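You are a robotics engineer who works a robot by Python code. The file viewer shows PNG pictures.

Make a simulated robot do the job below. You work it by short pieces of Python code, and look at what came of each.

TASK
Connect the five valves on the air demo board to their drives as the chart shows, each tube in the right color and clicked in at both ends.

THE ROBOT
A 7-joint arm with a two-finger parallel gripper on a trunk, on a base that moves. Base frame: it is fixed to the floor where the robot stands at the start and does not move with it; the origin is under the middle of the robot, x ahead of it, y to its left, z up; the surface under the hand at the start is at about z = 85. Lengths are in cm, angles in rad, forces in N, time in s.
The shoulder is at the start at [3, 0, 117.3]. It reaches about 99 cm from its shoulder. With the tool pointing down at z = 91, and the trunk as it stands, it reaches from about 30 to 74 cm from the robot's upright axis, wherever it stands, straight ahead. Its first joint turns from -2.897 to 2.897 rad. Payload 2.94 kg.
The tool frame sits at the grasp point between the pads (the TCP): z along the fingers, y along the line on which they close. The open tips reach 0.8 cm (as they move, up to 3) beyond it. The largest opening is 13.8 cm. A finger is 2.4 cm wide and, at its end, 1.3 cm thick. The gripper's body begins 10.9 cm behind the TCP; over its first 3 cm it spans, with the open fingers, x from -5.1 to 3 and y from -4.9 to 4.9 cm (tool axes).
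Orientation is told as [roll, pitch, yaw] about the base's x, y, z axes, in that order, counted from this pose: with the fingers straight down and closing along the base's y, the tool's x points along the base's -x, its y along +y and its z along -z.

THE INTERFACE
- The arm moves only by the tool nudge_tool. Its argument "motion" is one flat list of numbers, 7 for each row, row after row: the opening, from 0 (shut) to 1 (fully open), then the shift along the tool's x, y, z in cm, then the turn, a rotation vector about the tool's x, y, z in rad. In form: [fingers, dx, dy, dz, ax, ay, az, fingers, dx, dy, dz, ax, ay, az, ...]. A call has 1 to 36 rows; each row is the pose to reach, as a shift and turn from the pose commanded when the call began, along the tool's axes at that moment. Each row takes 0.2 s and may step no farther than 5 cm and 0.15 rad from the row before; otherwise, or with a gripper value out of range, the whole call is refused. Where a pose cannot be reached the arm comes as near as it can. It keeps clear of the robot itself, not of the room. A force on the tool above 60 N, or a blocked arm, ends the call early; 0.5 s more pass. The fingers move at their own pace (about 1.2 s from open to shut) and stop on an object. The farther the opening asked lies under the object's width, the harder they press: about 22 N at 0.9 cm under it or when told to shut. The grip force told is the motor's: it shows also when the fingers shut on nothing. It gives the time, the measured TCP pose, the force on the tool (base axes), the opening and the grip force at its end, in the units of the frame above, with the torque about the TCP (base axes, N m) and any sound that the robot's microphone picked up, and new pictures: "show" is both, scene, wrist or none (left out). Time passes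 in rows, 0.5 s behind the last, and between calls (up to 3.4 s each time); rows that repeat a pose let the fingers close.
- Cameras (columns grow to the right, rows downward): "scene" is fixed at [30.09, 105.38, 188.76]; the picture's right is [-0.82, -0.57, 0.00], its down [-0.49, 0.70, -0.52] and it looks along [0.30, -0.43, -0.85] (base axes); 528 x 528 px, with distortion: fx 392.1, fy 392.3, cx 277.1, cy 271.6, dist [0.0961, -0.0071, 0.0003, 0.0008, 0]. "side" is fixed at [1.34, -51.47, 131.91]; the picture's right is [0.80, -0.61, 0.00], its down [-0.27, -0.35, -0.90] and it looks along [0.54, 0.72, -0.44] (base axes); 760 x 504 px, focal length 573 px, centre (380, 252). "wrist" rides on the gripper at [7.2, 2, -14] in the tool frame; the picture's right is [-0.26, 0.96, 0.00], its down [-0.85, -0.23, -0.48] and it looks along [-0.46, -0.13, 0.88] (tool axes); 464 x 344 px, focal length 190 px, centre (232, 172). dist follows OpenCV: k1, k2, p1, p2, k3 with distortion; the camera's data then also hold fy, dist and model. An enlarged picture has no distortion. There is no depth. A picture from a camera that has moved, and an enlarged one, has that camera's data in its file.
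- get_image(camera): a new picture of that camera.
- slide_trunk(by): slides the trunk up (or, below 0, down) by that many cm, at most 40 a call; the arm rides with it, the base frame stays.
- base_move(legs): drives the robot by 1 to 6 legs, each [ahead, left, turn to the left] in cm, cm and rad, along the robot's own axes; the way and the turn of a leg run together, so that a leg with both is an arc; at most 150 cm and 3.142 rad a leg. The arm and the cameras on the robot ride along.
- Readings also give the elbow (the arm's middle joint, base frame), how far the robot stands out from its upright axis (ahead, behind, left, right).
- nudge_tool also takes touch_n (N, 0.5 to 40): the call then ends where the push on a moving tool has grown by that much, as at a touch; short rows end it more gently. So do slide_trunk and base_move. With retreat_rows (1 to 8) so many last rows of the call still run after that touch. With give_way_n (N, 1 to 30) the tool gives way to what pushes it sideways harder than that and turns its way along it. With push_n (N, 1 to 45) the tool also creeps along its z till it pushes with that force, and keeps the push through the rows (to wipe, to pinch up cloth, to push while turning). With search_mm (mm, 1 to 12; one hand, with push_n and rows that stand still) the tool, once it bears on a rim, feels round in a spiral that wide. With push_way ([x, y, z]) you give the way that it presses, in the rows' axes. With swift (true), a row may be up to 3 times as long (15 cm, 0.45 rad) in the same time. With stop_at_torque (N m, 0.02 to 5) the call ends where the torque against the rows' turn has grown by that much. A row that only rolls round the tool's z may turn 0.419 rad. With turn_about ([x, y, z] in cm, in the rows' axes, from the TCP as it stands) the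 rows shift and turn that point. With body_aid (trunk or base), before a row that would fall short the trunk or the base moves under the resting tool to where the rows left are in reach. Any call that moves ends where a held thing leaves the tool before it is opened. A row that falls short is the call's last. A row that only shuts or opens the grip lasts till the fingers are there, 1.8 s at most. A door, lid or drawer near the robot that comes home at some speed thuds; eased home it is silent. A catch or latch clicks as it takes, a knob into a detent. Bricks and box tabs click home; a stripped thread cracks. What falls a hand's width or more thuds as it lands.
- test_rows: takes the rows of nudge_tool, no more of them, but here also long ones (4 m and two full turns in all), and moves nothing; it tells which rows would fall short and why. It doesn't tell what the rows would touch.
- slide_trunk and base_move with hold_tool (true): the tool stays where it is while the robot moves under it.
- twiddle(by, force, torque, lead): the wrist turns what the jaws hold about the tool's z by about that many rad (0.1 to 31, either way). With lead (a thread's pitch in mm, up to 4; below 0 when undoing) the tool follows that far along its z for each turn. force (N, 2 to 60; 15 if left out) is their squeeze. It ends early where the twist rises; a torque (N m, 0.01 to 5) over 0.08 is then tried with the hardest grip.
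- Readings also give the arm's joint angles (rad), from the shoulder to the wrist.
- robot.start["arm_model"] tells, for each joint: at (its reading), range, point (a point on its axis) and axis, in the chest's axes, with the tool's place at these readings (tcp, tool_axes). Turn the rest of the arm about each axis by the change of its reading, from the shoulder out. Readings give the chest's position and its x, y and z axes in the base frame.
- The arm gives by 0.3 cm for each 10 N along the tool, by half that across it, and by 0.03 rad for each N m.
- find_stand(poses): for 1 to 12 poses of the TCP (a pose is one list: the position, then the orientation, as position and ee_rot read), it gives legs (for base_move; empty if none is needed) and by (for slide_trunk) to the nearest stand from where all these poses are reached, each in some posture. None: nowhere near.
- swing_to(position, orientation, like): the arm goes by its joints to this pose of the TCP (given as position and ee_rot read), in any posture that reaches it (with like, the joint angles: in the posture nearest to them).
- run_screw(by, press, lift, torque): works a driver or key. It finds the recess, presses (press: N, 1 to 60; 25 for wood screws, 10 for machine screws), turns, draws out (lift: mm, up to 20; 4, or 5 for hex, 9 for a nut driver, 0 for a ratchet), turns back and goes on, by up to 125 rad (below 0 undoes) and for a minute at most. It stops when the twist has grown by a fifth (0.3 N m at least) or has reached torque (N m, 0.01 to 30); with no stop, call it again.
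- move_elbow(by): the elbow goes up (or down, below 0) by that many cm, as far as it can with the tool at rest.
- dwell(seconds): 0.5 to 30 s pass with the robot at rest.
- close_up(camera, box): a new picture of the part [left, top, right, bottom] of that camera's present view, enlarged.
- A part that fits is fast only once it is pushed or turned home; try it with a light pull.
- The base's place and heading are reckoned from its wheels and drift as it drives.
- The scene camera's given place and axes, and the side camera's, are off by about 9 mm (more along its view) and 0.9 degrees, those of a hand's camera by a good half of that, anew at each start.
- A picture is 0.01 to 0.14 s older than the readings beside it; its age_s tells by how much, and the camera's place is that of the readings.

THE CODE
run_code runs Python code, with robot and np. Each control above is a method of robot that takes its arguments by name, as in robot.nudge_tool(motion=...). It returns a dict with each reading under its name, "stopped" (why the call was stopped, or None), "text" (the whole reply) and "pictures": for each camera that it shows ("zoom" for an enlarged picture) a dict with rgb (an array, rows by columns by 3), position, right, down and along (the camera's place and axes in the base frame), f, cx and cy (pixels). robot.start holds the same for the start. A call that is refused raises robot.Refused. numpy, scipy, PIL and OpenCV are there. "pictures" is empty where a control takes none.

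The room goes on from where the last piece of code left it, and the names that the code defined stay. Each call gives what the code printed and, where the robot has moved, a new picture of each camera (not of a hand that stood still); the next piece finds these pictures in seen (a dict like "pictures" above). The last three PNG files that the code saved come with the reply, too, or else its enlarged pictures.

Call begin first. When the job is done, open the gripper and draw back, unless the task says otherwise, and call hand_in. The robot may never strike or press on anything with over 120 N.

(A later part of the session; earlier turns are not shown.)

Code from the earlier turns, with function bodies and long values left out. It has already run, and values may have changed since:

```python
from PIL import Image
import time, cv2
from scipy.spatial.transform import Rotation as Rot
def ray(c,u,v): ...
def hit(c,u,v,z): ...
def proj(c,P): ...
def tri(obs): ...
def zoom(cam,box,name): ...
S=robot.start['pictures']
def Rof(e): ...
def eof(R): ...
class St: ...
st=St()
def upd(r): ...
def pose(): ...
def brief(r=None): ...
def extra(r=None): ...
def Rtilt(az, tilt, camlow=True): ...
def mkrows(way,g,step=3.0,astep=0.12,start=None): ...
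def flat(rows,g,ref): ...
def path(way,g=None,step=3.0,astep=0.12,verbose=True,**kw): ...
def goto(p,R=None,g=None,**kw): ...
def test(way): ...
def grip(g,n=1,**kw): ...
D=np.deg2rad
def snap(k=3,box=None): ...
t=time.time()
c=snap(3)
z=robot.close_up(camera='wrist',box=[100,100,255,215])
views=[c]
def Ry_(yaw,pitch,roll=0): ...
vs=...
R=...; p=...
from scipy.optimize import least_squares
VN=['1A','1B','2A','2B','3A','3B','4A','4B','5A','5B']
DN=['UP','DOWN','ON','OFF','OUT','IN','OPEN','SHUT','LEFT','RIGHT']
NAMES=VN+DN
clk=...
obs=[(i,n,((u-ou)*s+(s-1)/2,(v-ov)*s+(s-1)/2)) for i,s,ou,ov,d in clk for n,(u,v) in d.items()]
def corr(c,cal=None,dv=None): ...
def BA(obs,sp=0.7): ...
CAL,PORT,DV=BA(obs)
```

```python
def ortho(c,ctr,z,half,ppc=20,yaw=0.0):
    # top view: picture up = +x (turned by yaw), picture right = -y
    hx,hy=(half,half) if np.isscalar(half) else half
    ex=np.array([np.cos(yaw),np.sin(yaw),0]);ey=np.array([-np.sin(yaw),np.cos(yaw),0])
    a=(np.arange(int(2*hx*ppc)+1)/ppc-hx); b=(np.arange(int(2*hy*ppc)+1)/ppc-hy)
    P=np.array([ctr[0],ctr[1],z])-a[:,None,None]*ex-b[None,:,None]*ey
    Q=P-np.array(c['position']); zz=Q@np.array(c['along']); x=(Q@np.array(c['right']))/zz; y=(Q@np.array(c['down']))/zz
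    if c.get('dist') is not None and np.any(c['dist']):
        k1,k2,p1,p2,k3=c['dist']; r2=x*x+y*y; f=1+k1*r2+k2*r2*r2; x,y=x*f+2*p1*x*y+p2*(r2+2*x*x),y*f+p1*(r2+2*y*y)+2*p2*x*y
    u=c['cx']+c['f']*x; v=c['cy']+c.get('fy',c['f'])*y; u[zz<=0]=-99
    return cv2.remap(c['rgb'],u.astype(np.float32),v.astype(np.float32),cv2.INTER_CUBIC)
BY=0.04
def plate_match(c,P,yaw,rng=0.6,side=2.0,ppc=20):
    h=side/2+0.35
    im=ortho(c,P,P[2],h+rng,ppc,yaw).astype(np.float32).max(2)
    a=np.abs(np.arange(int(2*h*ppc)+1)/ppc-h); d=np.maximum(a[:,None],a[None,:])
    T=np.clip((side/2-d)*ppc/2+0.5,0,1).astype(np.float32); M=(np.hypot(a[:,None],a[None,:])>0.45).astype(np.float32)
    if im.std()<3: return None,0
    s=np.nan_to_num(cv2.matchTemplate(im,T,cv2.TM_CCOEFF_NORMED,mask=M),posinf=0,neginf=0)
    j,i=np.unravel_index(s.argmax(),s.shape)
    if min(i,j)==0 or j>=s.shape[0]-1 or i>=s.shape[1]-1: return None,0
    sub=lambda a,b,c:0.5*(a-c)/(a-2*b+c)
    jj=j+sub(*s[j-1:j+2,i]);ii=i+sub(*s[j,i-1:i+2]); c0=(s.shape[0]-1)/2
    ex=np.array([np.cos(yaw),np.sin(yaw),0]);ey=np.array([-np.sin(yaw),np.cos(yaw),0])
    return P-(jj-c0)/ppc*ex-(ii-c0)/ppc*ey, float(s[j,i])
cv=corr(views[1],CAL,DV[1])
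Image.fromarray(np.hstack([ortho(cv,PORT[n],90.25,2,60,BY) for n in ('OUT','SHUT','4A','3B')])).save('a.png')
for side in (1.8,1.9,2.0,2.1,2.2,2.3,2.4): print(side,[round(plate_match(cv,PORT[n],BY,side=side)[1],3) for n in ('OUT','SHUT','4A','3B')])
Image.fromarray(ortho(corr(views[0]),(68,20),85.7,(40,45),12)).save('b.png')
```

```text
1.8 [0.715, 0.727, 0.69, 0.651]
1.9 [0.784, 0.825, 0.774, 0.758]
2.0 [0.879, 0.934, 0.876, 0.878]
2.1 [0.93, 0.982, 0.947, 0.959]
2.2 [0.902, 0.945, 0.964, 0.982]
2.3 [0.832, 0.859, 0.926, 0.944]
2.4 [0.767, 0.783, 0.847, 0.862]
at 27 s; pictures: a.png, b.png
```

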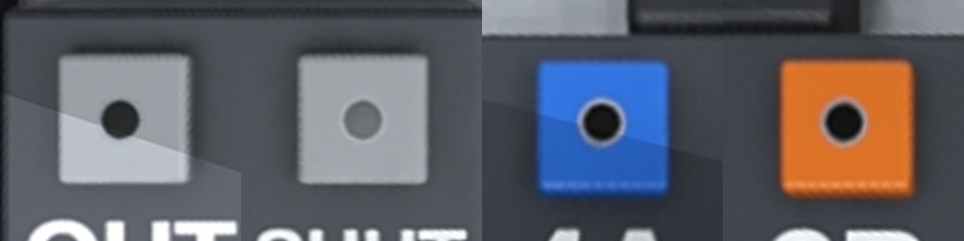

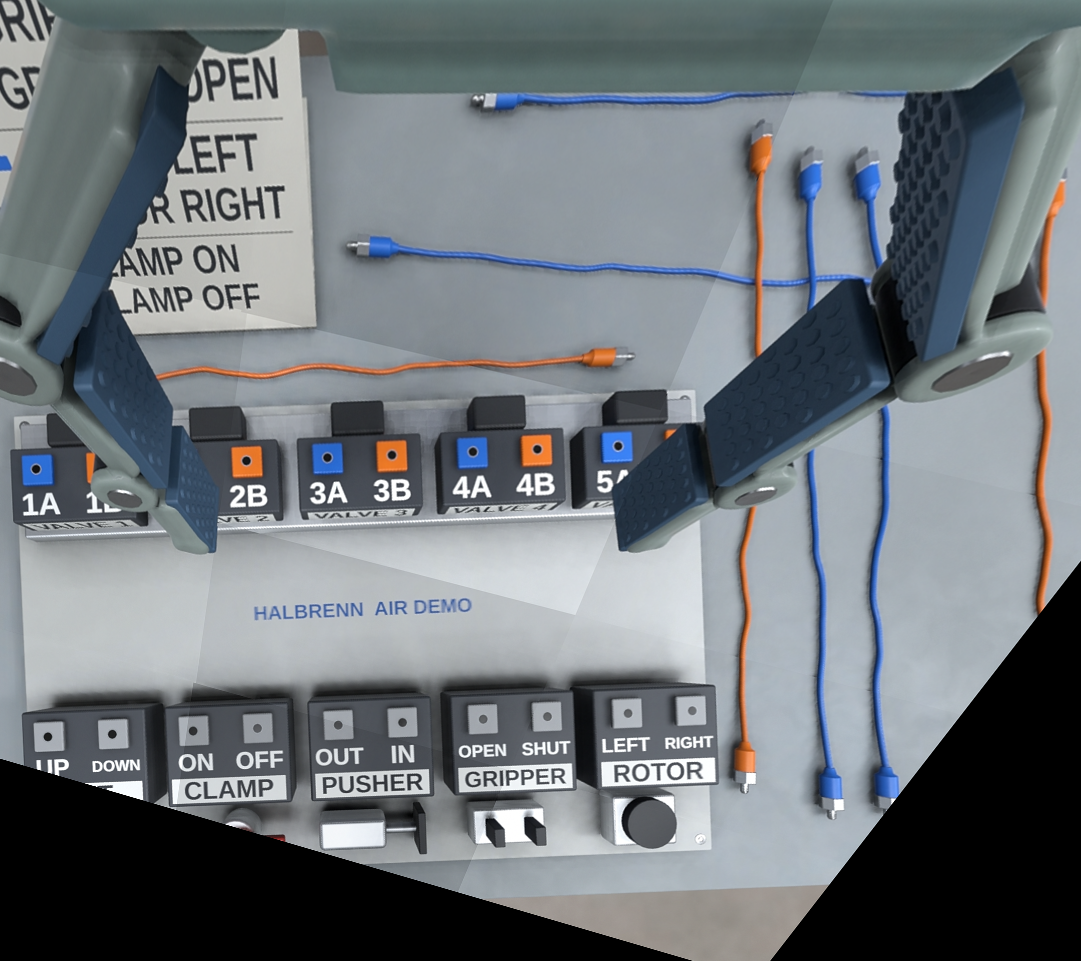

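```python
def hole_match(c,P,yaw,rng=0.6,thr=0.8):
    Q,s=plate_match(c,P,yaw,rng,side=2.15)
    if Q is None or s<thr: return None,s
    ppc=50; h=0.75
    im=ortho(c,Q,Q[2],h,ppc,0.0).astype(np.float32).mean(2); im=cv2.GaussianBlur(im,(0,0),1.0)
    gy,gx=np.gradient(im); n=int(0.48*ppc); a=np.arange(-n,n+1)/ppc; rr=np.hypot(a[:,None],a[None,:])+1e-6
    w=np.exp(-((rr-0.305)/0.035)**2); w/=w.sum()
    sc=cv2.matchTemplate(gx,(w*a[None,:]/rr).astype(np.float32),cv2.TM_CCORR)+cv2.matchTemplate(gy,(w*a[:,None]/rr).astype(np.float32),cv2.TM_CCORR)
    j,i=np.unravel_index(sc.argmax(),sc.shape)
    if sc[j,i]<2.5 or min(i,j)==0 or max(i,j)>=sc.shape[0]-1: return None,s
    sub=lambda a,b,c:0.5*(a-c)/(a-2*b+c)
    jj=j+sub(*sc[j-1:j+2,i]);ii=i+sub(*sc[j,i-1:i+2]); c0=h*ppc-n
    return Q+np.array([-(jj-c0)/ppc,-(ii-c0)/ppc,0]),s
obs2=[]
for i,v in enumerate(views):
    cv=corr(v,CAL,DV[i])
    for n in NAMES:
        Q,s=hole_match(cv,PORT[n],BY,0.5,0.75)
        if Q is not None: obs2.append((i,n,tuple(proj(cv,Q))))
print(len(obs2),[sum(o[0]==i for o in obs2) for i in range(7)])
def board(b):
    x0,y0,yaw,zv,zd,pitch,pair,gap,off=b; ex=np.array([np.cos(yaw),np.sin(yaw),0]);ey=np.array([-np.sin(yaw),np.cos(yaw),0]); out={}
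    for k in range(10):
        s=(2-k//2)*pitch+(0.5-k%2)*pair
        out[VN[k]]=np.array([x0,y0,zv])+gap/2*ex+s*ey; out[DN[k]]=np.array([x0,y0,zd])-gap/2*ex+(s+off)*ey
    return out
def BA2(obs,b0,sp=0.4):
    nv=len(views)
    def res(x):
        cal=x[:7];P=board(x[7:16]);dv=x[16:].reshape(nv,6)
        cs=[corr(views[i],cal,dv[i]) for i in range(nv)]
        r=[(proj(cs[i],P[n])-uv)/sp for i,n,uv in obs]
        return np.concatenate([np.ravel(r),dv[:,:3].ravel()/0.05,dv[:,3:].ravel()/0.0015,cal[:3]/0.6,cal[3:6]/0.012,[cal[6]/0.002]])
    s=least_squares(res,np.concatenate([CAL,b0,np.zeros(6*nv)]),loss='soft_l1')
    r=res(s.x)[:2*len(obs)]*sp; cov=np.linalg.inv(s.jac.T@s.jac)
    with np.printoptions(precision=4): print('rms',r.std(),np.abs(r).max(),'cal',s.x[:7],'\nboard',s.x[7:16],'\nsd',np.sqrt(np.diag(cov))[:16]); print(s.x[16:].reshape(nv,6))
    return s.x[:7],s.x[7:16],s.x[16:].reshape(nv,6)
CAL,BRD,DV=BA2(obs2,[58.2,35,0.04,90.2,90.25,10.6,4.7,19.5,0])
PORT=board(BRD)
print(CAL)
```

```text
101 [17, 14, 17, 13, 11, 12, 17]
rms 0.08051636284301777 0.568494224256483 cal [ 0.4034 -0.5099 -0.0843 -0.0041 -0.0015  0.0051  0.0004] 
board [58.1761 34.9886  0.038  90.3048 90.3119 10.608   4.704  19.5176  0.0024] 
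sd [0.0471 0.051  0.1046 0.0013 0.001  0.0015 0.0011 0.0477 0.0457 0.0015 0.0856 0.0856 0.0324 0.0149 0.0597 0.0061]
[[ 0.085   0.1634 -0.0294 -0.0001  0.0015 -0.0013]
 [-0.0035 -0.0515  0.055  -0.0008 -0.0015  0.0001]
 [-0.0032  0.0194  0.008  -0.0004  0.0005  0.0005]
 [-0.0198 -0.0094 -0.0183  0.0005  0.0006 -0.0004]
 [-0.0183  0.0123  0.0089  0.0003 -0.0003 -0.0005]
 [-0.0407 -0.0052  0.0438 -0.0004 -0.0005  0.0007]
 [ 0.039  -0.033  -0.0937 -0.0004  0.      0.0002]]
[ 0.4  -0.51 -0.08 -0.   -0.    0.01  0.  ]
at 27 s; pictures: none, as the robot has not moved
```

```python
goto([46,5,104],Rtilt(D(180),D(20),False),g=0.115)
grip(0.115,3); brief()
c=corr(snap(5,[170,115,300,245])); Image.fromarray(c['rgb']).save('a.png'); cf=c
def toolcam(c):
    # the camera in the tool frame, from its nominal mount
    nom=c['nom']; Rn=np.stack([nom['right'],nom['down'],nom['along']],1); U,_,Vt=np.linalg.svd(Rn); Rn=U@Vt
    Rt=Rn@RC0.T; pt=nom['position']-Rt@PC0
    o=dict(c); o.update(position=Rt.T@(c['position']-pt),right=Rt.T@c['right'],down=Rt.T@c['down'],along=Rt.T@c['along']); return o,pt,Rt
PC0=np.array([7.2,2,-14.]); 
RC0=np.mean([v['tR'].T@np.stack([v['nom'][a] for a in('right','down','along')],1) for v in views],0); U,_,Vt=np.linalg.svd(RC0); RC0=U@Vt
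with np.printoptions(precision=4):
    print(RC0.T); print([v['tR'].T@(v['nom']['position']-v['tp']) for v in views])
tc,pt,Rt=toolcam(c); print(tc['position'],pt,pose()[0])
p=pose()[0]; u,v=proj(S['side'],p); zs=zoom('side',[u-60,v-45,u+60,v+35],'b.png')
```

```text
t 29.6 p [46.05, 5.04, 103.97] rot [-0.001, 0.345, 0.001] F [0.0, 0.4, 0.0] open 1.6 grip 0.0 stop None
t 30.2 p [46.14, 4.87, 104.14] rot [-0.003, 0.343, -0.001] F [0.6, 0.3, -0.1] open 1.6 grip 0.0 stop None
[[-0.2621  0.965   0.0007]
 [-0.8489 -0.2302 -0.4758]
 [-0.459  -0.1253  0.8795]]
[array([  7.119 ,   1.9515, -13.9214]), array([  7.2491,   2.0482, -13.9443]), array([  7.3217,   1.87  , -13.9427]), array([  7.2192,   1.9591, -13.9677]), array([  7.1839,   2.0719, -13.9569]), array([  7.1315,   1.9783, -13.9625]), array([  7.1785,   2.0287, -13.9862])]
[  7.57   2.52 -13.83] [ 46.17   5.01 104.11] [ 46.14   4.87 104.14]
at 30 s; pictures: scene, wrist, side, a.png, b.png
```

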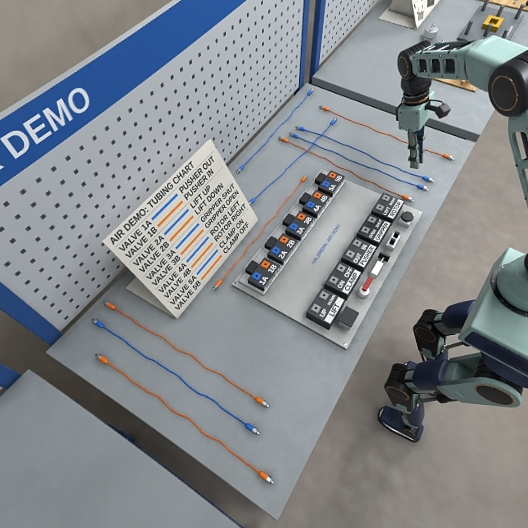

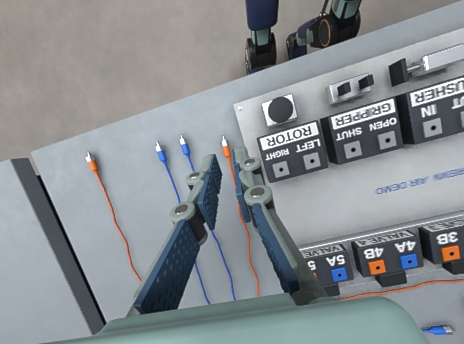

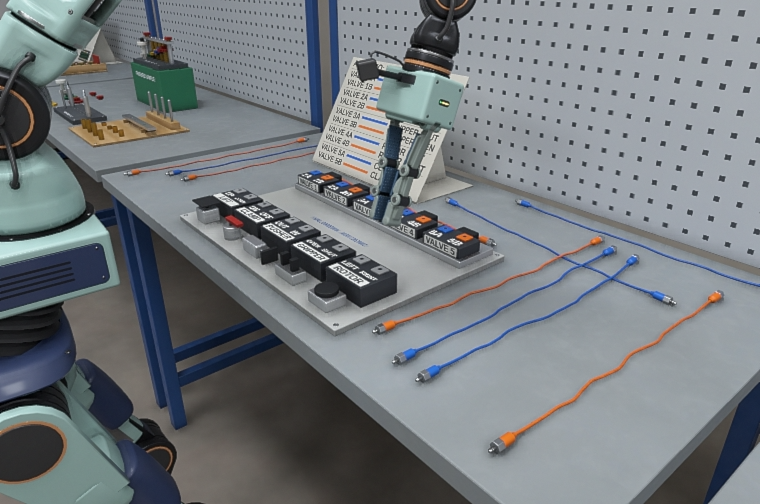

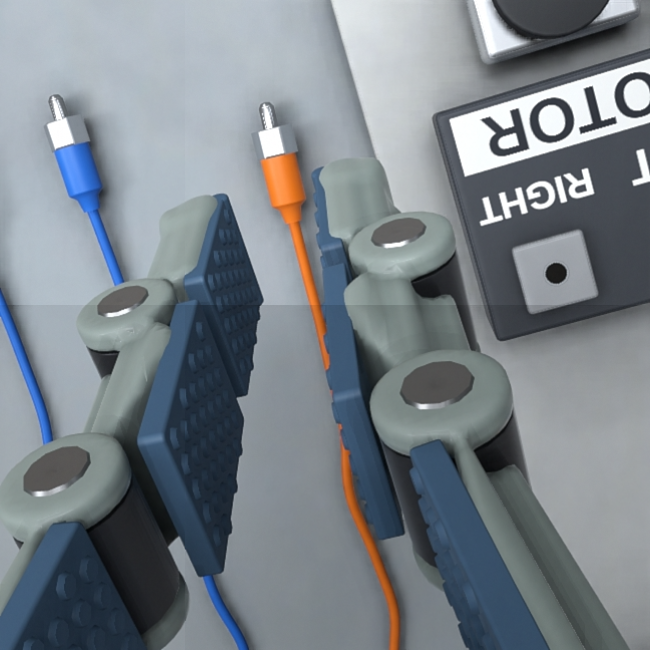

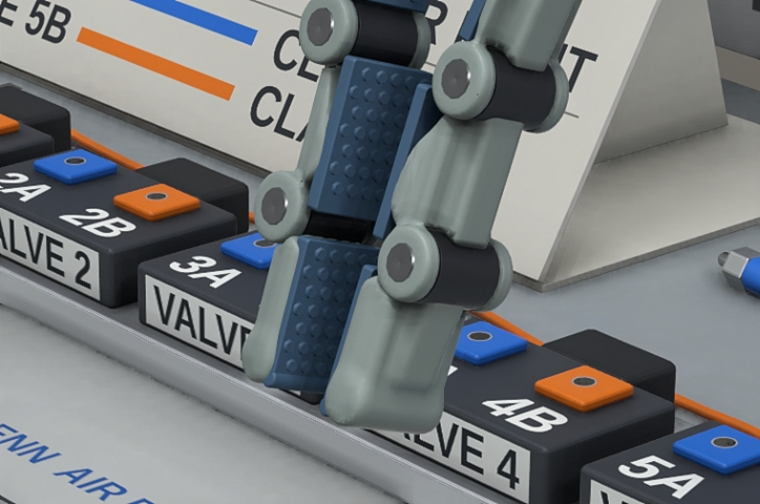

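```python
def hitplane(c,u,v,n,d):
    o,r=ray(c,u,v); n=np.array(n,float); return o+r*(d-n@o)/(n@r)
for u,v in [(226,195),(263,298),(199,277),(247,393)]: print(hitplane(tc,u,v,[0,1,0],-0.8),hitplane(tc,u,v,[1,0,0],1.2))
print('right',hitplane(tc,314,171,[1,0,0],1.2),hitplane(tc,314,171,[0,1,0],0.8))
# plug tip triangulation
v0=corr(views[0],CAL,DV[0]);v1=corr(views[1],CAL,DV[1])
print(tri([(cf,267,106),(v0,169,289),(v1,171*2,160*2)]))
print(tri([(cf,293,221),(v0,200,355),(v1,181*2,194*2)]))
Image.fromarray(np.hstack([ortho(cc,(44.5,3),85.8,(4,3),60) for cc in (cf,v0,v1)])).save('a.png')
```

```text
[ 1.31 -0.8   2.26] [ 1.2  -0.86  2.53]
[-1.02 -0.8   2.38] [ 1.2   0.06 -1.81]
[ 1.65 -0.8  -1.54] [ 1.2  -1.05 -0.61]
[-0.67 -0.8  -1.3 ] [ 1.2  -0.05 -4.15]
right [1.2  0.85 2.59] [1.02 0.8  3.04]
(array([42.02,  3.17, 85.59]), [0.031, 0.05, 0.065])
(array([46.14,  3.08, 85.75]), [0.046, 0.038, 0.082])
at 30 s; pictures: a.png
```

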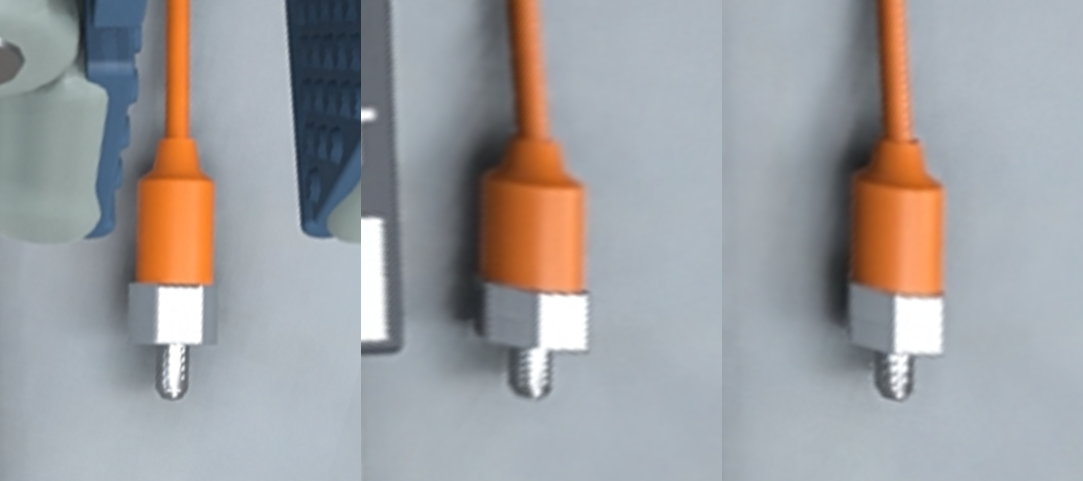

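```python
from scipy.optimize import minimize
ZT=85.0; ZP=85.66; Zv=np.array([0,0,1.])
def cmask(rgb,col):
    a=rgb.astype(np.float32); r,g,b=a[...,0],a[...,1],a[...,2]
    if col=='o': return np.clip(((r-b)/(r+15)-0.25)/0.25,0,1)
    return np.clip(((b-r)/(b+15)-0.35)/0.2,0,1)*np.clip(((b-g)/(b+15)-0.26)/0.08,0,1)
def ring(T,a,s,r,n=20):
    e1=np.cross(a,[0.13,0.27,0.95]);e1/=np.linalg.norm(e1);e2=np.cross(a,e1);t=np.linspace(0,2*np.pi,n,endpoint=False)
    return T-s*a+r*(np.cos(t)[:,None]*e1+np.sin(t)[:,None]*e2)
PARTS=dict(stem=[(0,0.08),(0.08,0.19),(0.25,0.25),(0.9,0.25)],hexn=[(0.9,0.69),(1.9,0.69)],body=[(1.9,0.635),(3.62,0.635),(3.75,0.42)],cone=[(3.7,0.4),(4.35,0.3)])
def hull(c,T,a,part): return cv2.convexHull(proj(c,np.vstack([ring(T,a,s,r) for s,r in PARTS[part]])).astype(np.float32))[:,0]
def render(c,T,a,off,shape):
    im=np.zeros(shape,np.uint8); toward=(np.array(c['position'])-(T-1.9*a))@a>0
    order=[('cone',255),('body',255),('hexn',0)] if toward else [('hexn',0),('body',255),('cone',255)]
    for part,val in order: cv2.fillConvexPoly(im,np.round((hull(c,T,a,part)-off)*16).astype(np.int32),val,cv2.LINE_AA,4)
    return im.astype(np.float32)/255
def draw(c,T,a,pad=2.2,size=420,extra_pts=()):
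    m=proj(c,T-2*a); s=c['f']/np.linalg.norm(T-c['position'])*(2.2+pad); k=size/(2*s)
    M=np.array([[k,0,size/2-k*m[0]],[0,k,size/2-k*m[1]]]); im=cv2.warpAffine(c['rgb'],M,(size,size),flags=cv2.INTER_CUBIC)
    for part in PARTS: cv2.polylines(im,[np.round(((hull(c,T,a,part)-m)*k+size/2)*16).astype(np.int32)],True,(0,255,0),1,cv2.LINE_AA,4)
    for P in extra_pts:
        q=(proj(c,P)-m)*k+size/2; cv2.drawMarker(im,(int(round(q[0])),int(round(q[1]))),(255,0,255),cv2.MARKER_CROSS,12,1)
    return im
def avec(az,el=0): return np.array([np.cos(az)*np.cos(el),np.sin(az)*np.cos(el),np.sin(el)])
def fit_table(c,guess,col,z=None,rng=2.5,az0=None):
    z=ZP if z is None else z
    ppc=15; o=cmask(ortho(c,guess,z,rng+3,ppc),col)
    n=int(2.6*ppc); g=np.arange(-n,n+1)/ppc; X=-g[:,None]+0*g[None,:]; Y=-g[None,:]+0*g[:,None]; best=(-1e9,)
    azs=np.arange(0,360,10) if az0 is None else np.degrees(az0)+np.arange(-40,41,8)
    for az in D(azs):
        s=2.8-(X*np.cos(az)+Y*np.sin(az)); t=np.abs(-X*np.sin(az)+Y*np.cos(az))
        T=np.where(((s>1.9)&(s<3.65)&(t<0.635))|((s>=3.65)&(s<5)&(t<0.3)),1.,np.where((s>0.6)&(s<4.6)&(t<1.1),-1.,0)).astype(np.float32)
        sc=cv2.matchTemplate(o,T,cv2.TM_CCORR); j,i=np.unravel_index(sc.argmax(),sc.shape)
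        if sc[j,i]>best[0]: best=(sc[j,i],az,guess[0]+rng+3-(j+n)/ppc,guess[1]+rng+3-(i+n)/ppc)
    _,az,x,y=best
    return refine([c],np.array([x,y,z]),az,col)
def refine(cs,C,az,col,free3=False,el=0.0):
    a=avec(az,el); T=C+2.8*a; data=[]
    for c in cs:
        hs=cv2.convexHull(proj(c,np.vstack([ring(T,a,1.0,1.05),ring(T,a,3.7,1.05),ring(T,a,4.0,0.9)])).astype(np.float32))[:,0]
        off=np.maximum(np.floor(hs.min(0))-3,0).astype(int); e=np.minimum(np.ceil(hs.max(0)).astype(int)+3,c['rgb'].shape[1::-1])
        m=cmask(c['rgb'][off[1]:e[1],off[0]:e[0]],col); W=np.zeros(m.shape,np.uint8); cv2.fillConvexPoly(W,np.round(hs-off).astype(np.int32),1)
        data.append((c,off,m,W.astype(np.float32)/W.sum()))
    def un(x):
        if free3: return C+np.array([x[0],x[1],x[3]]),avec(az+x[2],el+x[4])
        return C+np.array([x[0],x[1],0]),avec(az+x[2],el)
    def cost(x):
        Cc,a=un(x); return sum(float((W*(render(c,Cc+2.8*a,a,off,m.shape)-m)**2).sum()) for c,off,m,W in data)/len(data)
    k=5 if free3 else 3; x=np.zeros(k)
    for sc in (0.12,0.05):
        s=minimize(cost,x,method='Nelder-Mead',options=dict(initial_simplex=np.vstack([x,x+np.eye(k)*sc]),xatol=2e-3,fatol=1e-5)); x=s.x
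    Cc,a=un(x); return Cc+2.8*a,a,s.fun
ims=[]
for cc in (cf,v0,v1):
    T,a,e=fit_table(cc,(44.5,3),'o'); print(T,a,e); ims.append(draw(cc,T,a))
Image.fromarray(np.hstack(ims)).save('a.png')
# fixed cameras
zs=[zoom('side',b,'tmp.png') for b in ([205,165,345,258],[290,160,430,253],[270,215,410,308],[370,190,510,283])]
zc=[zoom('scene',b,'tmp.png') for b in ([240,190,340,290],[300,160,400,260],[290,225,390,325])]
import os; os.remove('tmp.png')
def mark(c):
    im=c['rgb'].copy()
    for n in NAMES:
        q=proj(c,PORT[n]); cv2.drawMarker(im,(int(round(q[0])),int(round(q[1]))),(0,255,0),cv2.MARKER_CROSS,10,1)
    return im
Image.fromarray(np.vstack([np.hstack([mark(z) for z in zs[:2]]),np.hstack([mark(z) for z in zs[2:]])])).save('b.png')
Image.fromarray(np.hstack([mark(z) for z in zc])).save('c.png')
```

```text
[41.85  3.13 85.66] [-1.    0.02  0.  ] 0.006639500987931622
[41.89  3.18 85.66] [-1.    0.05  0.  ] 0.015724403468513178
[41.88  3.03 85.66] [-1.    0.01  0.  ] 0.01585241531651783
at 30 s; pictures: a.png, b.png, c.png
```

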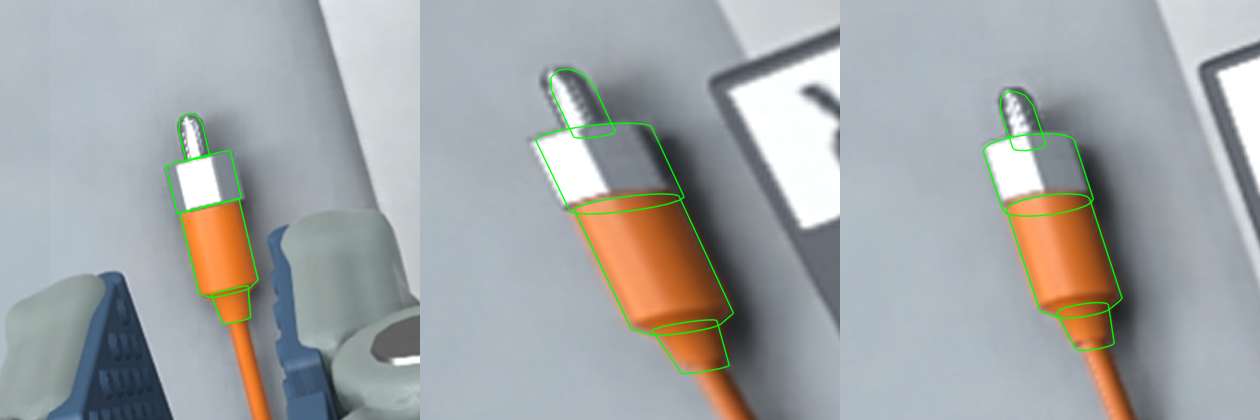

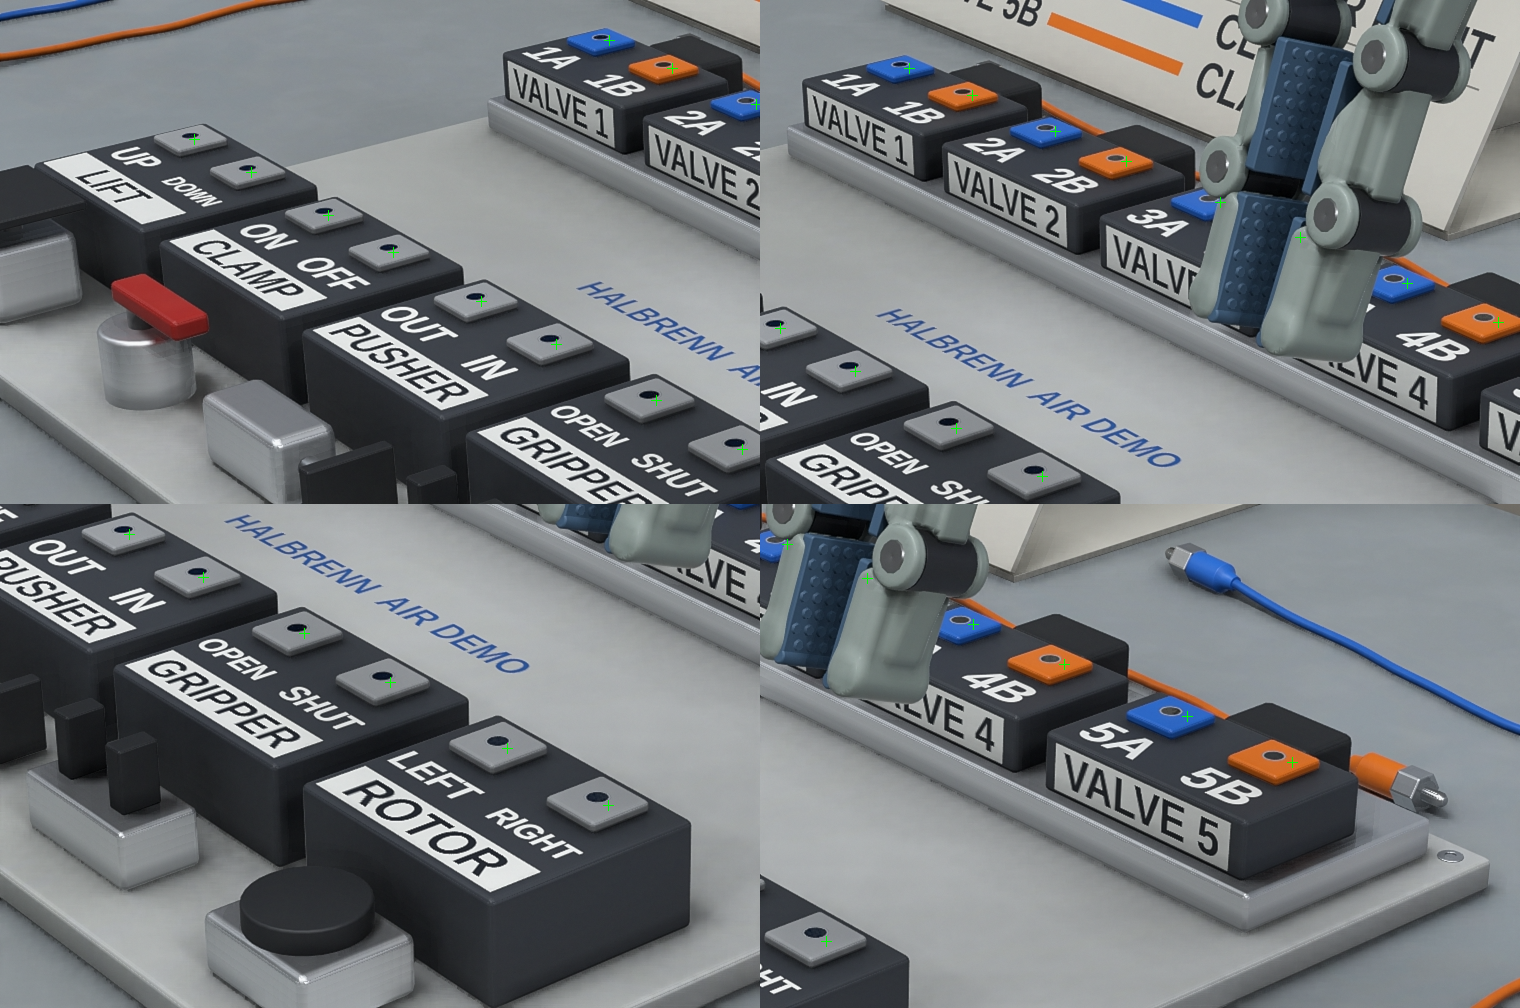

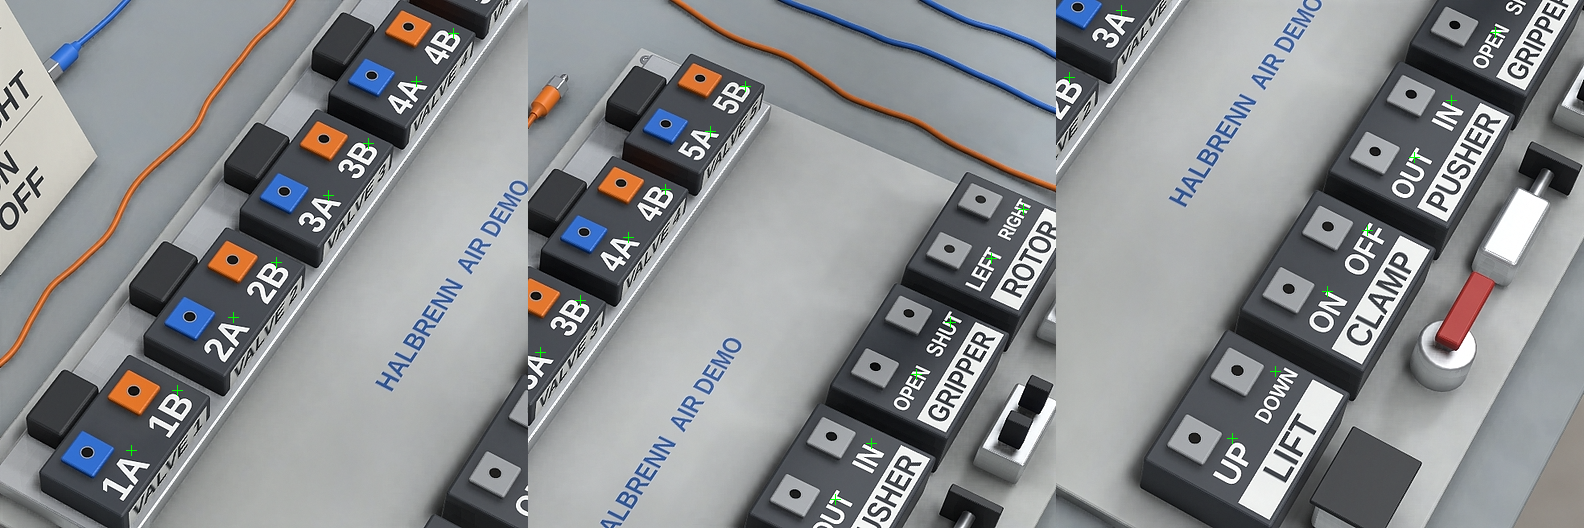

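```python
FIX={}
def calfix(zl,cl):
    ob=[(zl[i],n,np.array([u-ou,v-ov],float)) for i,ou,ov,d in cl for n,(u,v) in d.items()]
    def solve(ob,x0):
        s=least_squares(lambda x:np.concatenate([np.ravel([(proj(corr(c,np.r_[x,0]),PORT[n])-uv)/0.5 for c,n,uv in ob]),x[:3]/1.2,x[3:]/0.02]),x0,loss='soft_l1'); print(len(ob),s.x,s.fun[:-6].std()*0.5); return s.x
    x=solve(ob,np.zeros(6)); ob=[]
    for c in zl:
        cc=corr(c,np.r_[x,0])
        for n in NAMES:
            Q,s=hole_match(cc,PORT[n],BRD[2],0.5,0.7)
            if Q is not None: ob.append((c,n,proj(cc,Q)))
    return np.r_[solve(ob,x),0]
FIX['side']=calfix(zs,[(0,0,0,{'UP':(190,136),'DOWN':(248,168),'ON':(323,211),'OFF':(389,248),'OUT':(476,297),'IN':(550,339),'OPEN':(649,395),'SHUT':(734,443),'1A':(601,38),'1B':(663,65),'2A':(747,102)}),(3,760,504,{'4A':(959,620),'4B':(1049,660),'5A':(1170,712),'5B':(1274,756)}),(2,0,504,{'LEFT':(497,741),'RIGHT':(597,798)})])
FIX['scene']=calfix(zc,[(0,0,0,{'1A':(87,453),'1B':(134,391),'2A':(189,317),'2B':(232,260),'3A':(284,191),'3B':(324,139),'4A':(371,75),'4B':(408,27)}),(1,528,0,{'5B':(700,78),'5A':(665,124),'RIGHT':(980,199),'LEFT':(949,248),'SHUT':(909,313),'OPEN':(875,367)}),(2,1056,0,{'UP':(1194,438),'DOWN':(1237,370),'ON':(1289,289),'OFF':(1327,227),'OUT':(1375,152),'IN':(1411,94)})])
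FC={k:corr(S[k],FIX[k]) for k in FIX}
def projd(c,P):
    Q=np.array(P,float)-c['position']; zz=Q@c['along']; x=Q@c['right']/zz;y=Q@c['down']/zz
    if c.get('dist') is not None: r2=x*x+y*y; f=1+c['dist'][0]*r2+c['dist'][1]*r2*r2; x*=f;y*=f
    return np.array([c['cx']+c['f']*x,c['cy']+c['f']*y])
def fz(cam,P,k=6):
    H,W=S[cam]['rgb'].shape[:2]; u,v=projd(FC[cam],P); w=int(np.ceil(W/k));h=int(np.ceil(H/k))
    l=int(min(max(u-w/2,0),W-w));t=int(min(max(v-h/2,0),H-h))
    return corr(robot.close_up(camera=cam,box=[l,t,l+w,t+h])['pictures']['zoom'],FIX[cam])
# odometry frame -> world (board) frame
st.WR=np.eye(3); st.Wt=np.zeros(3)
def pose(): return st.WR@np.array(st.r['position'],float)+st.Wt, st.WR@Rof(st.r['ee_rot'])
def toW(c):
    nom={a:np.array(c.get('nom',c)[a]) for a in('position','right','down','along')}
    o=dict(c); o['nom']=dict(position=st.WR@nom['position']+st.Wt,right=st.WR@nom['right'],down=st.WR@nom['down'],along=st.WR@nom['along']); return corr(o)
def wsnap(k=3,box=None): return toW(snap(k,box))
def wz(P,k=4):
    # enlarged wrist picture round a world point
    p,R=pose(); q=R.T@(np.array(P)-p); u,v=proj(TC,q); w=int(np.ceil(464/k));h=int(np.ceil(344/k))
    l=int(min(max(u-w/2,0),464-w));t=int(min(max(v-h/2,0),344-h))
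    z=dict(robot.close_up(camera='wrist',box=[l,t,l+w,t+h])['pictures']['zoom']); z['cx']-=0.5; z['cy']-=0.5; return toW(z)
TC=dict(position=tc['position'],right=tc['right'],down=tc['down'],along=tc['along'],f=190.1,cx=232,cy=172)
Image.fromarray(ortho(corr(robot.close_up(camera='scene',box=[20,60,490,528])['pictures']['zoom'],FIX['scene']),(68,35),ZP,(42,75),8)).save('a.png')
```

```text
17 [-0.09 -0.06 -1.49 -0.    0.   -0.  ] 0.4583879930296723
24 [-0.09 -0.07 -1.39 -0.    0.    0.  ] 0.08713399778018724
20 [ 0.72 -0.11  1.54 -0.    0.01  0.01] 0.33373131269089146
27 [ 0.62 -0.03  1.58  0.    0.02  0.01] 0.042431910088910674
at 30 s; pictures: a.png
```

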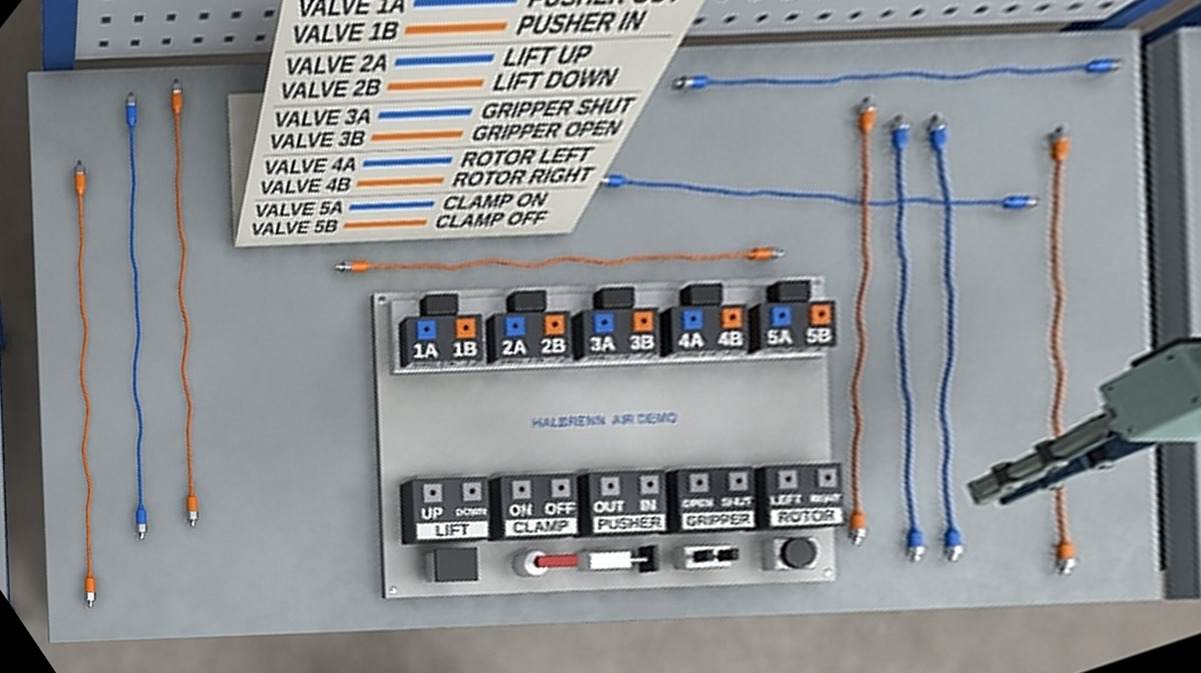

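```python
LC=np.array([-1.2,0,2.55])
def grasp_pose(T,a,th=D(50),back=2.95,clear=0.1,zt=None):
    R=Rtilt(np.arctan2(a[1],a[0]),th,False); L=T-back*a; L[2]=(ZT if zt is None else zt)+clear
    return L-R@LC,R
T,a,e=fit_table(cf,(44.5,3),'o')
pg,Rg=grasp_pose(T,a); print(pg,eof(Rg))
tipT=Rg.T@(T-pg); aT=Rg.T@a; print(tipT,aT)
def port_pose(n,h=0.0,az=0.0,tip=None,ax=None):
    tip=tipT if tip is None else tip; ax=aT if ax is None else ax
    tilt=np.arctan2(ax[0],ax[2]); R=Rtilt(az,tilt,True)
    w=R@ax; c=np.cross(w,-Zv); R=Rot.from_rotvec(c).as_matrix()@R
    return PORT[n]+h*Zv-R@tip,R
way=[(pg+6*Zv,Rg),(pg,Rg),(pg+15*Zv,Rg),port_pose('OPEN',8),port_pose('OPEN',-1)]
print(way[-1][0]); print(test(way))
print(test([port_pose('3B',8),port_pose('3B',-1),port_pose('1A',-1),port_pose('5B',-1)]))
```

```text
[45.98  3.04 87.66] [ 0.    0.87 -0.02]
[1.13 0.   4.45] [ 0.64 -0.    0.77]
[46.74 26.37 93.44]
would fall short: row 9, 10 (row 9: joint 4 at its end (1 is at the shoulder); short by 1.6 cm and 0.105 rad; the last pose is in reach with the trunk moved by -20.0 cm; with body_aid the robot looks for a place from which the rows are in reach)
every row is in reach
at 30 s; pictures: scene, wrist, side
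```

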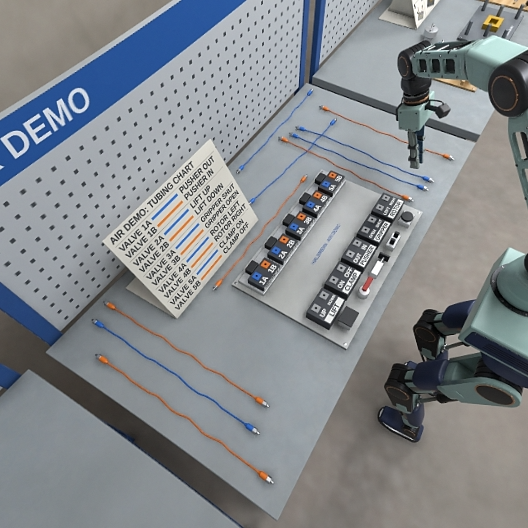

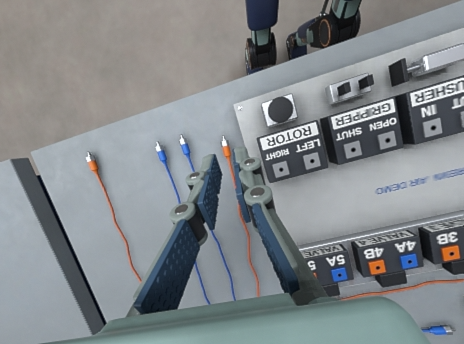

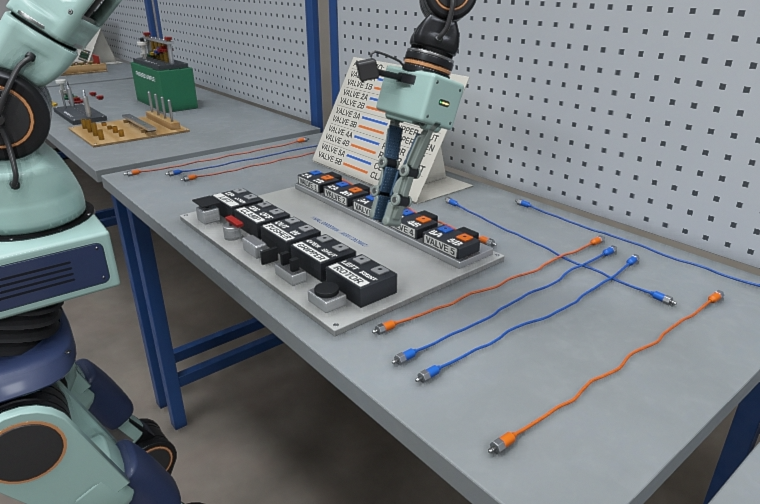

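```python
def reloc(c=None,rng=1.5,apply=True):
    raw=c or snap(3)
    for it in range(2):
        c=toW(raw); ob=[]
        for n in NAMES:
            if n in st.used: continue
            Q,s=hole_match(c,PORT[n],BRD[2],rng if it==0 else 0.5,0.78)
            if Q is not None: ob.append((n,Q))
        if len(ob)<2: print('reloc: too few',len(ob)); return c
        A=np.array([q for n,q in ob]);B=np.array([PORT[n] for n,q in ob]); m=A.mean(0)
        f=lambda x:((A-m)@Rot.from_euler('z',x[2]).as_matrix().T+m+[x[0],x[1],0]-B)[:,:2]
        s=least_squares(lambda x:np.r_[f(x).ravel()/0.04,x[2]/0.01],np.zeros(3),loss='cauchy'); x=s.x
        if it==0 or abs(x[:2]).max()>0.03: print('reloc',len(ob),'shift',x[:2],'yaw %.4f'%x[2],'res %.3f'%np.abs(f(x)).max())
        if not apply: break
        Rz=Rot.from_euler('z',x[2]).as_matrix(); st.WR=Rz@st.WR; st.Wt=Rz@(st.Wt-m)+m+[x[0],x[1],0]
    return toW(raw)
st.used=set()
def basepos():
    x,y,h=st.r['robot x, y, heading']; p=st.WR@np.array([x,y,0])+st.Wt; return p[0],p[1],h+np.arctan2(st.WR[1,0],st.WR[0,0])
def base_to(x,y,h=0.0,**kw):
    bx,by,bh=basepos(); d=Rot.from_euler('z',-bh).as_matrix()@np.array([x-bx,y-by,0])
    r=upd(robot.base_move(legs=[[float(d[0]),float(d[1]),float(h-bh)]],**kw)); print('base',np.array(basepos()),r['stopped']); extra()
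goto([50,25,108],Rtilt(D(180),D(20),False),g=0.18)
base_to(4,0,0,hold_tool=True)
brief()
c=reloc(); Image.fromarray(c['rgb']).save('a.png')
```

```text
t 32.0 p [50.16, 25.24, 107.9] rot [-0.002, 0.349, -0.006] F [0.2, -0.3, -0.3] open 2.53 grip 0.1 stop None
base [ 3.85  1.05 -0.  ] None
t 38.6 p [50.3, 26.08, 107.85] rot [0.005, 0.352, 0.0] F [0.3, 0.0, 0.0] open 2.53 grip 0.1 stop None
reloc 17 shift [-0.16 -0.3 ] yaw 0.0039 res 0.040
at 39 s; pictures: scene, wrist, side, a.png
```

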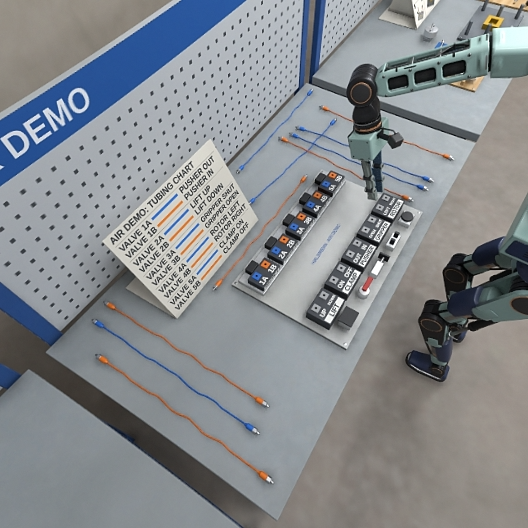

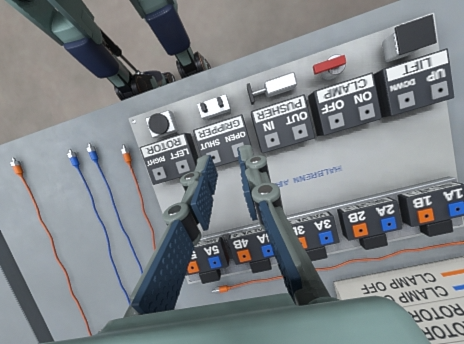

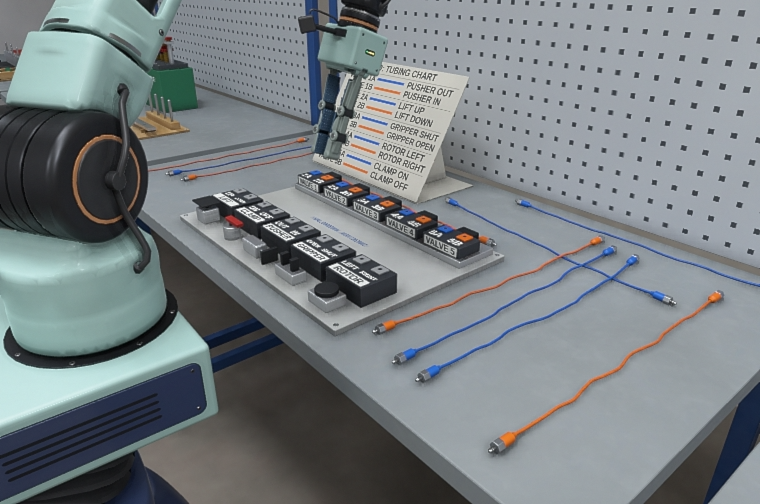

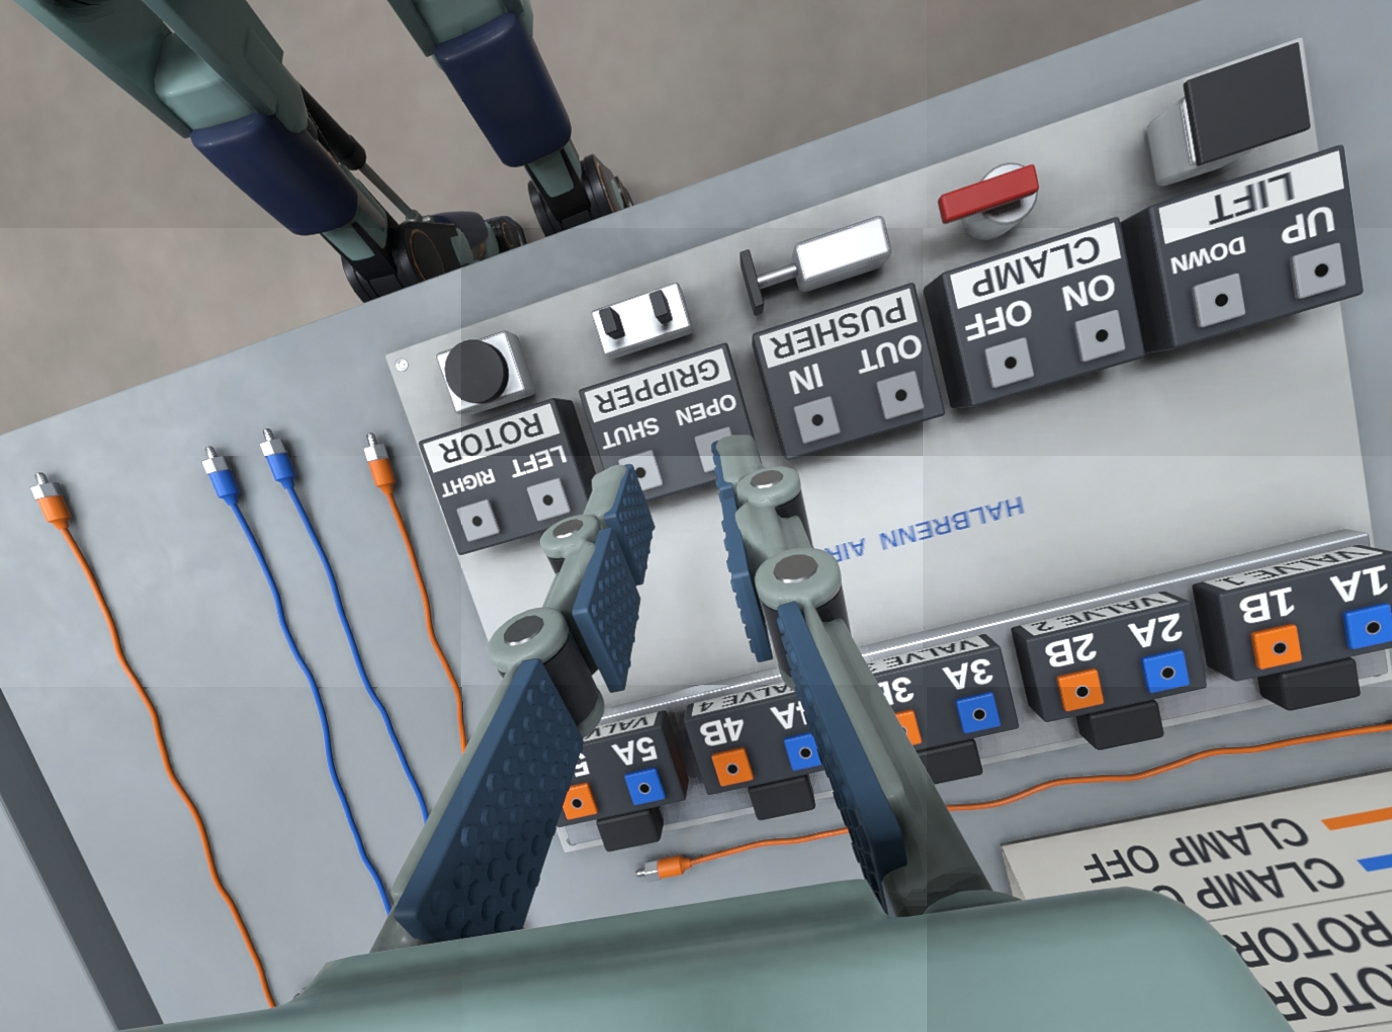

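```python
print(test([(pg+10*Zv,Rg),(pg,Rg),(pg+15*Zv,Rg),port_pose('OPEN',8),port_pose('OPEN',-1)]))
path([(pg+12*Zv,Rg),(pg+4*Zv-1.5*a,Rg)],g=0.18)
c=wz(T-2*a); T,a,e=fit_table(c,T-2.8*a,'o'); print(T,a,e)
Image.fromarray(draw(c,T,a)).save('a.png')
pg,Rg=grasp_pose(T,a); print(st.r['joint angles'])
```

```text
every row is in reach
t 41.5 p [47.59, 3.19, 91.53] rot [-0.003, 0.874, -0.029] F [-0.7, -0.1, -0.8] open 2.53 grip 0.0 stop None
[41.89  2.91 85.66] [-1.    0.02  0.  ] 0.007129235111357737
[-0.173, 1.108, -0.246, 1.244, 0.206, 1.693, -0.087]
at 41 s; pictures: scene, wrist, side, a.png
```

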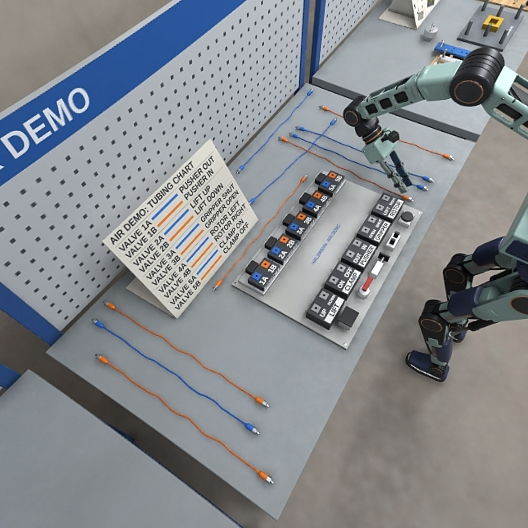

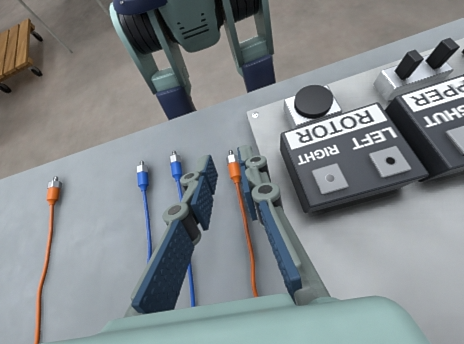

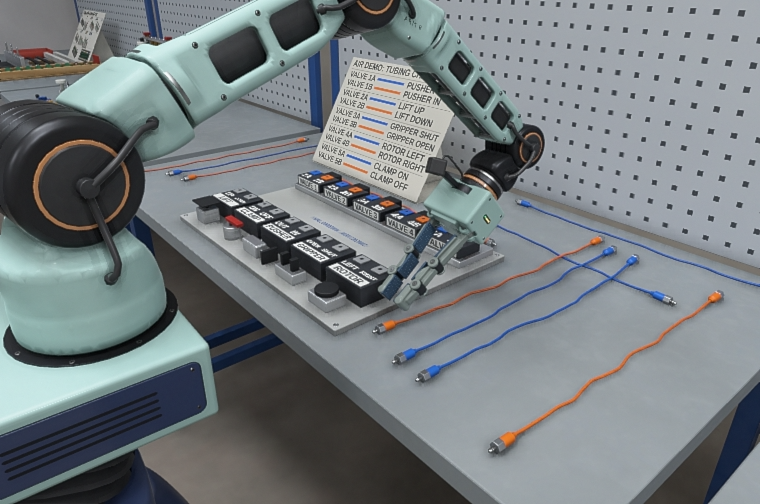

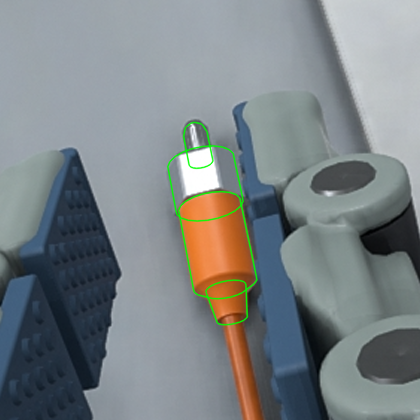

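```python
goto(pg+1.0*Zv,Rg,step=1.5)
def touch(p,R=None,n=3,step=0.15,**kw):
    rows=mkrows([(p,pose()[1] if R is None else R)],st.g,step); r=upd(robot.nudge_tool(motion=flat(rows[:36],st.g,pose()),touch_n=n,**kw)); return r
r=touch(pg-0.6*Zv,Rg); brief(); extra()
p,R=pose(); print('corner',p+R@LC)
c=wz(T-2*a); Image.fromarray(draw(c,T,a)).save('a.png'); Image.fromarray(fz('side',T-2*a)['rgb']).save('b.png')
```

```text
t 42.5 p [46.03, 3.21, 88.8] rot [-0.002, 0.872, -0.03] F [0.1, 0.5, -0.2] open 2.53 grip 0.0 stop None
t 44.8 p [46.14, 3.37, 87.83] rot [-0.005, 0.872, -0.019] F [0.8, -1.1, 0.7] open 2.53 grip 0.1 stop stopped in row 9: the force on the tool changed by as much as was asked; the commanded pose now lies on the row's line, as far along as the tool got
   > joints allow a turn about the tool's z of: [3.665, -3.665]
   > stopped in row 9: the force on the tool changed by as much as was asked; the commanded pose now lies on the row's line, as far along as the tool got
corner [44.93  3.02 85.27]
at 45 s; pictures: scene, wrist, side, a.png, b.png
```

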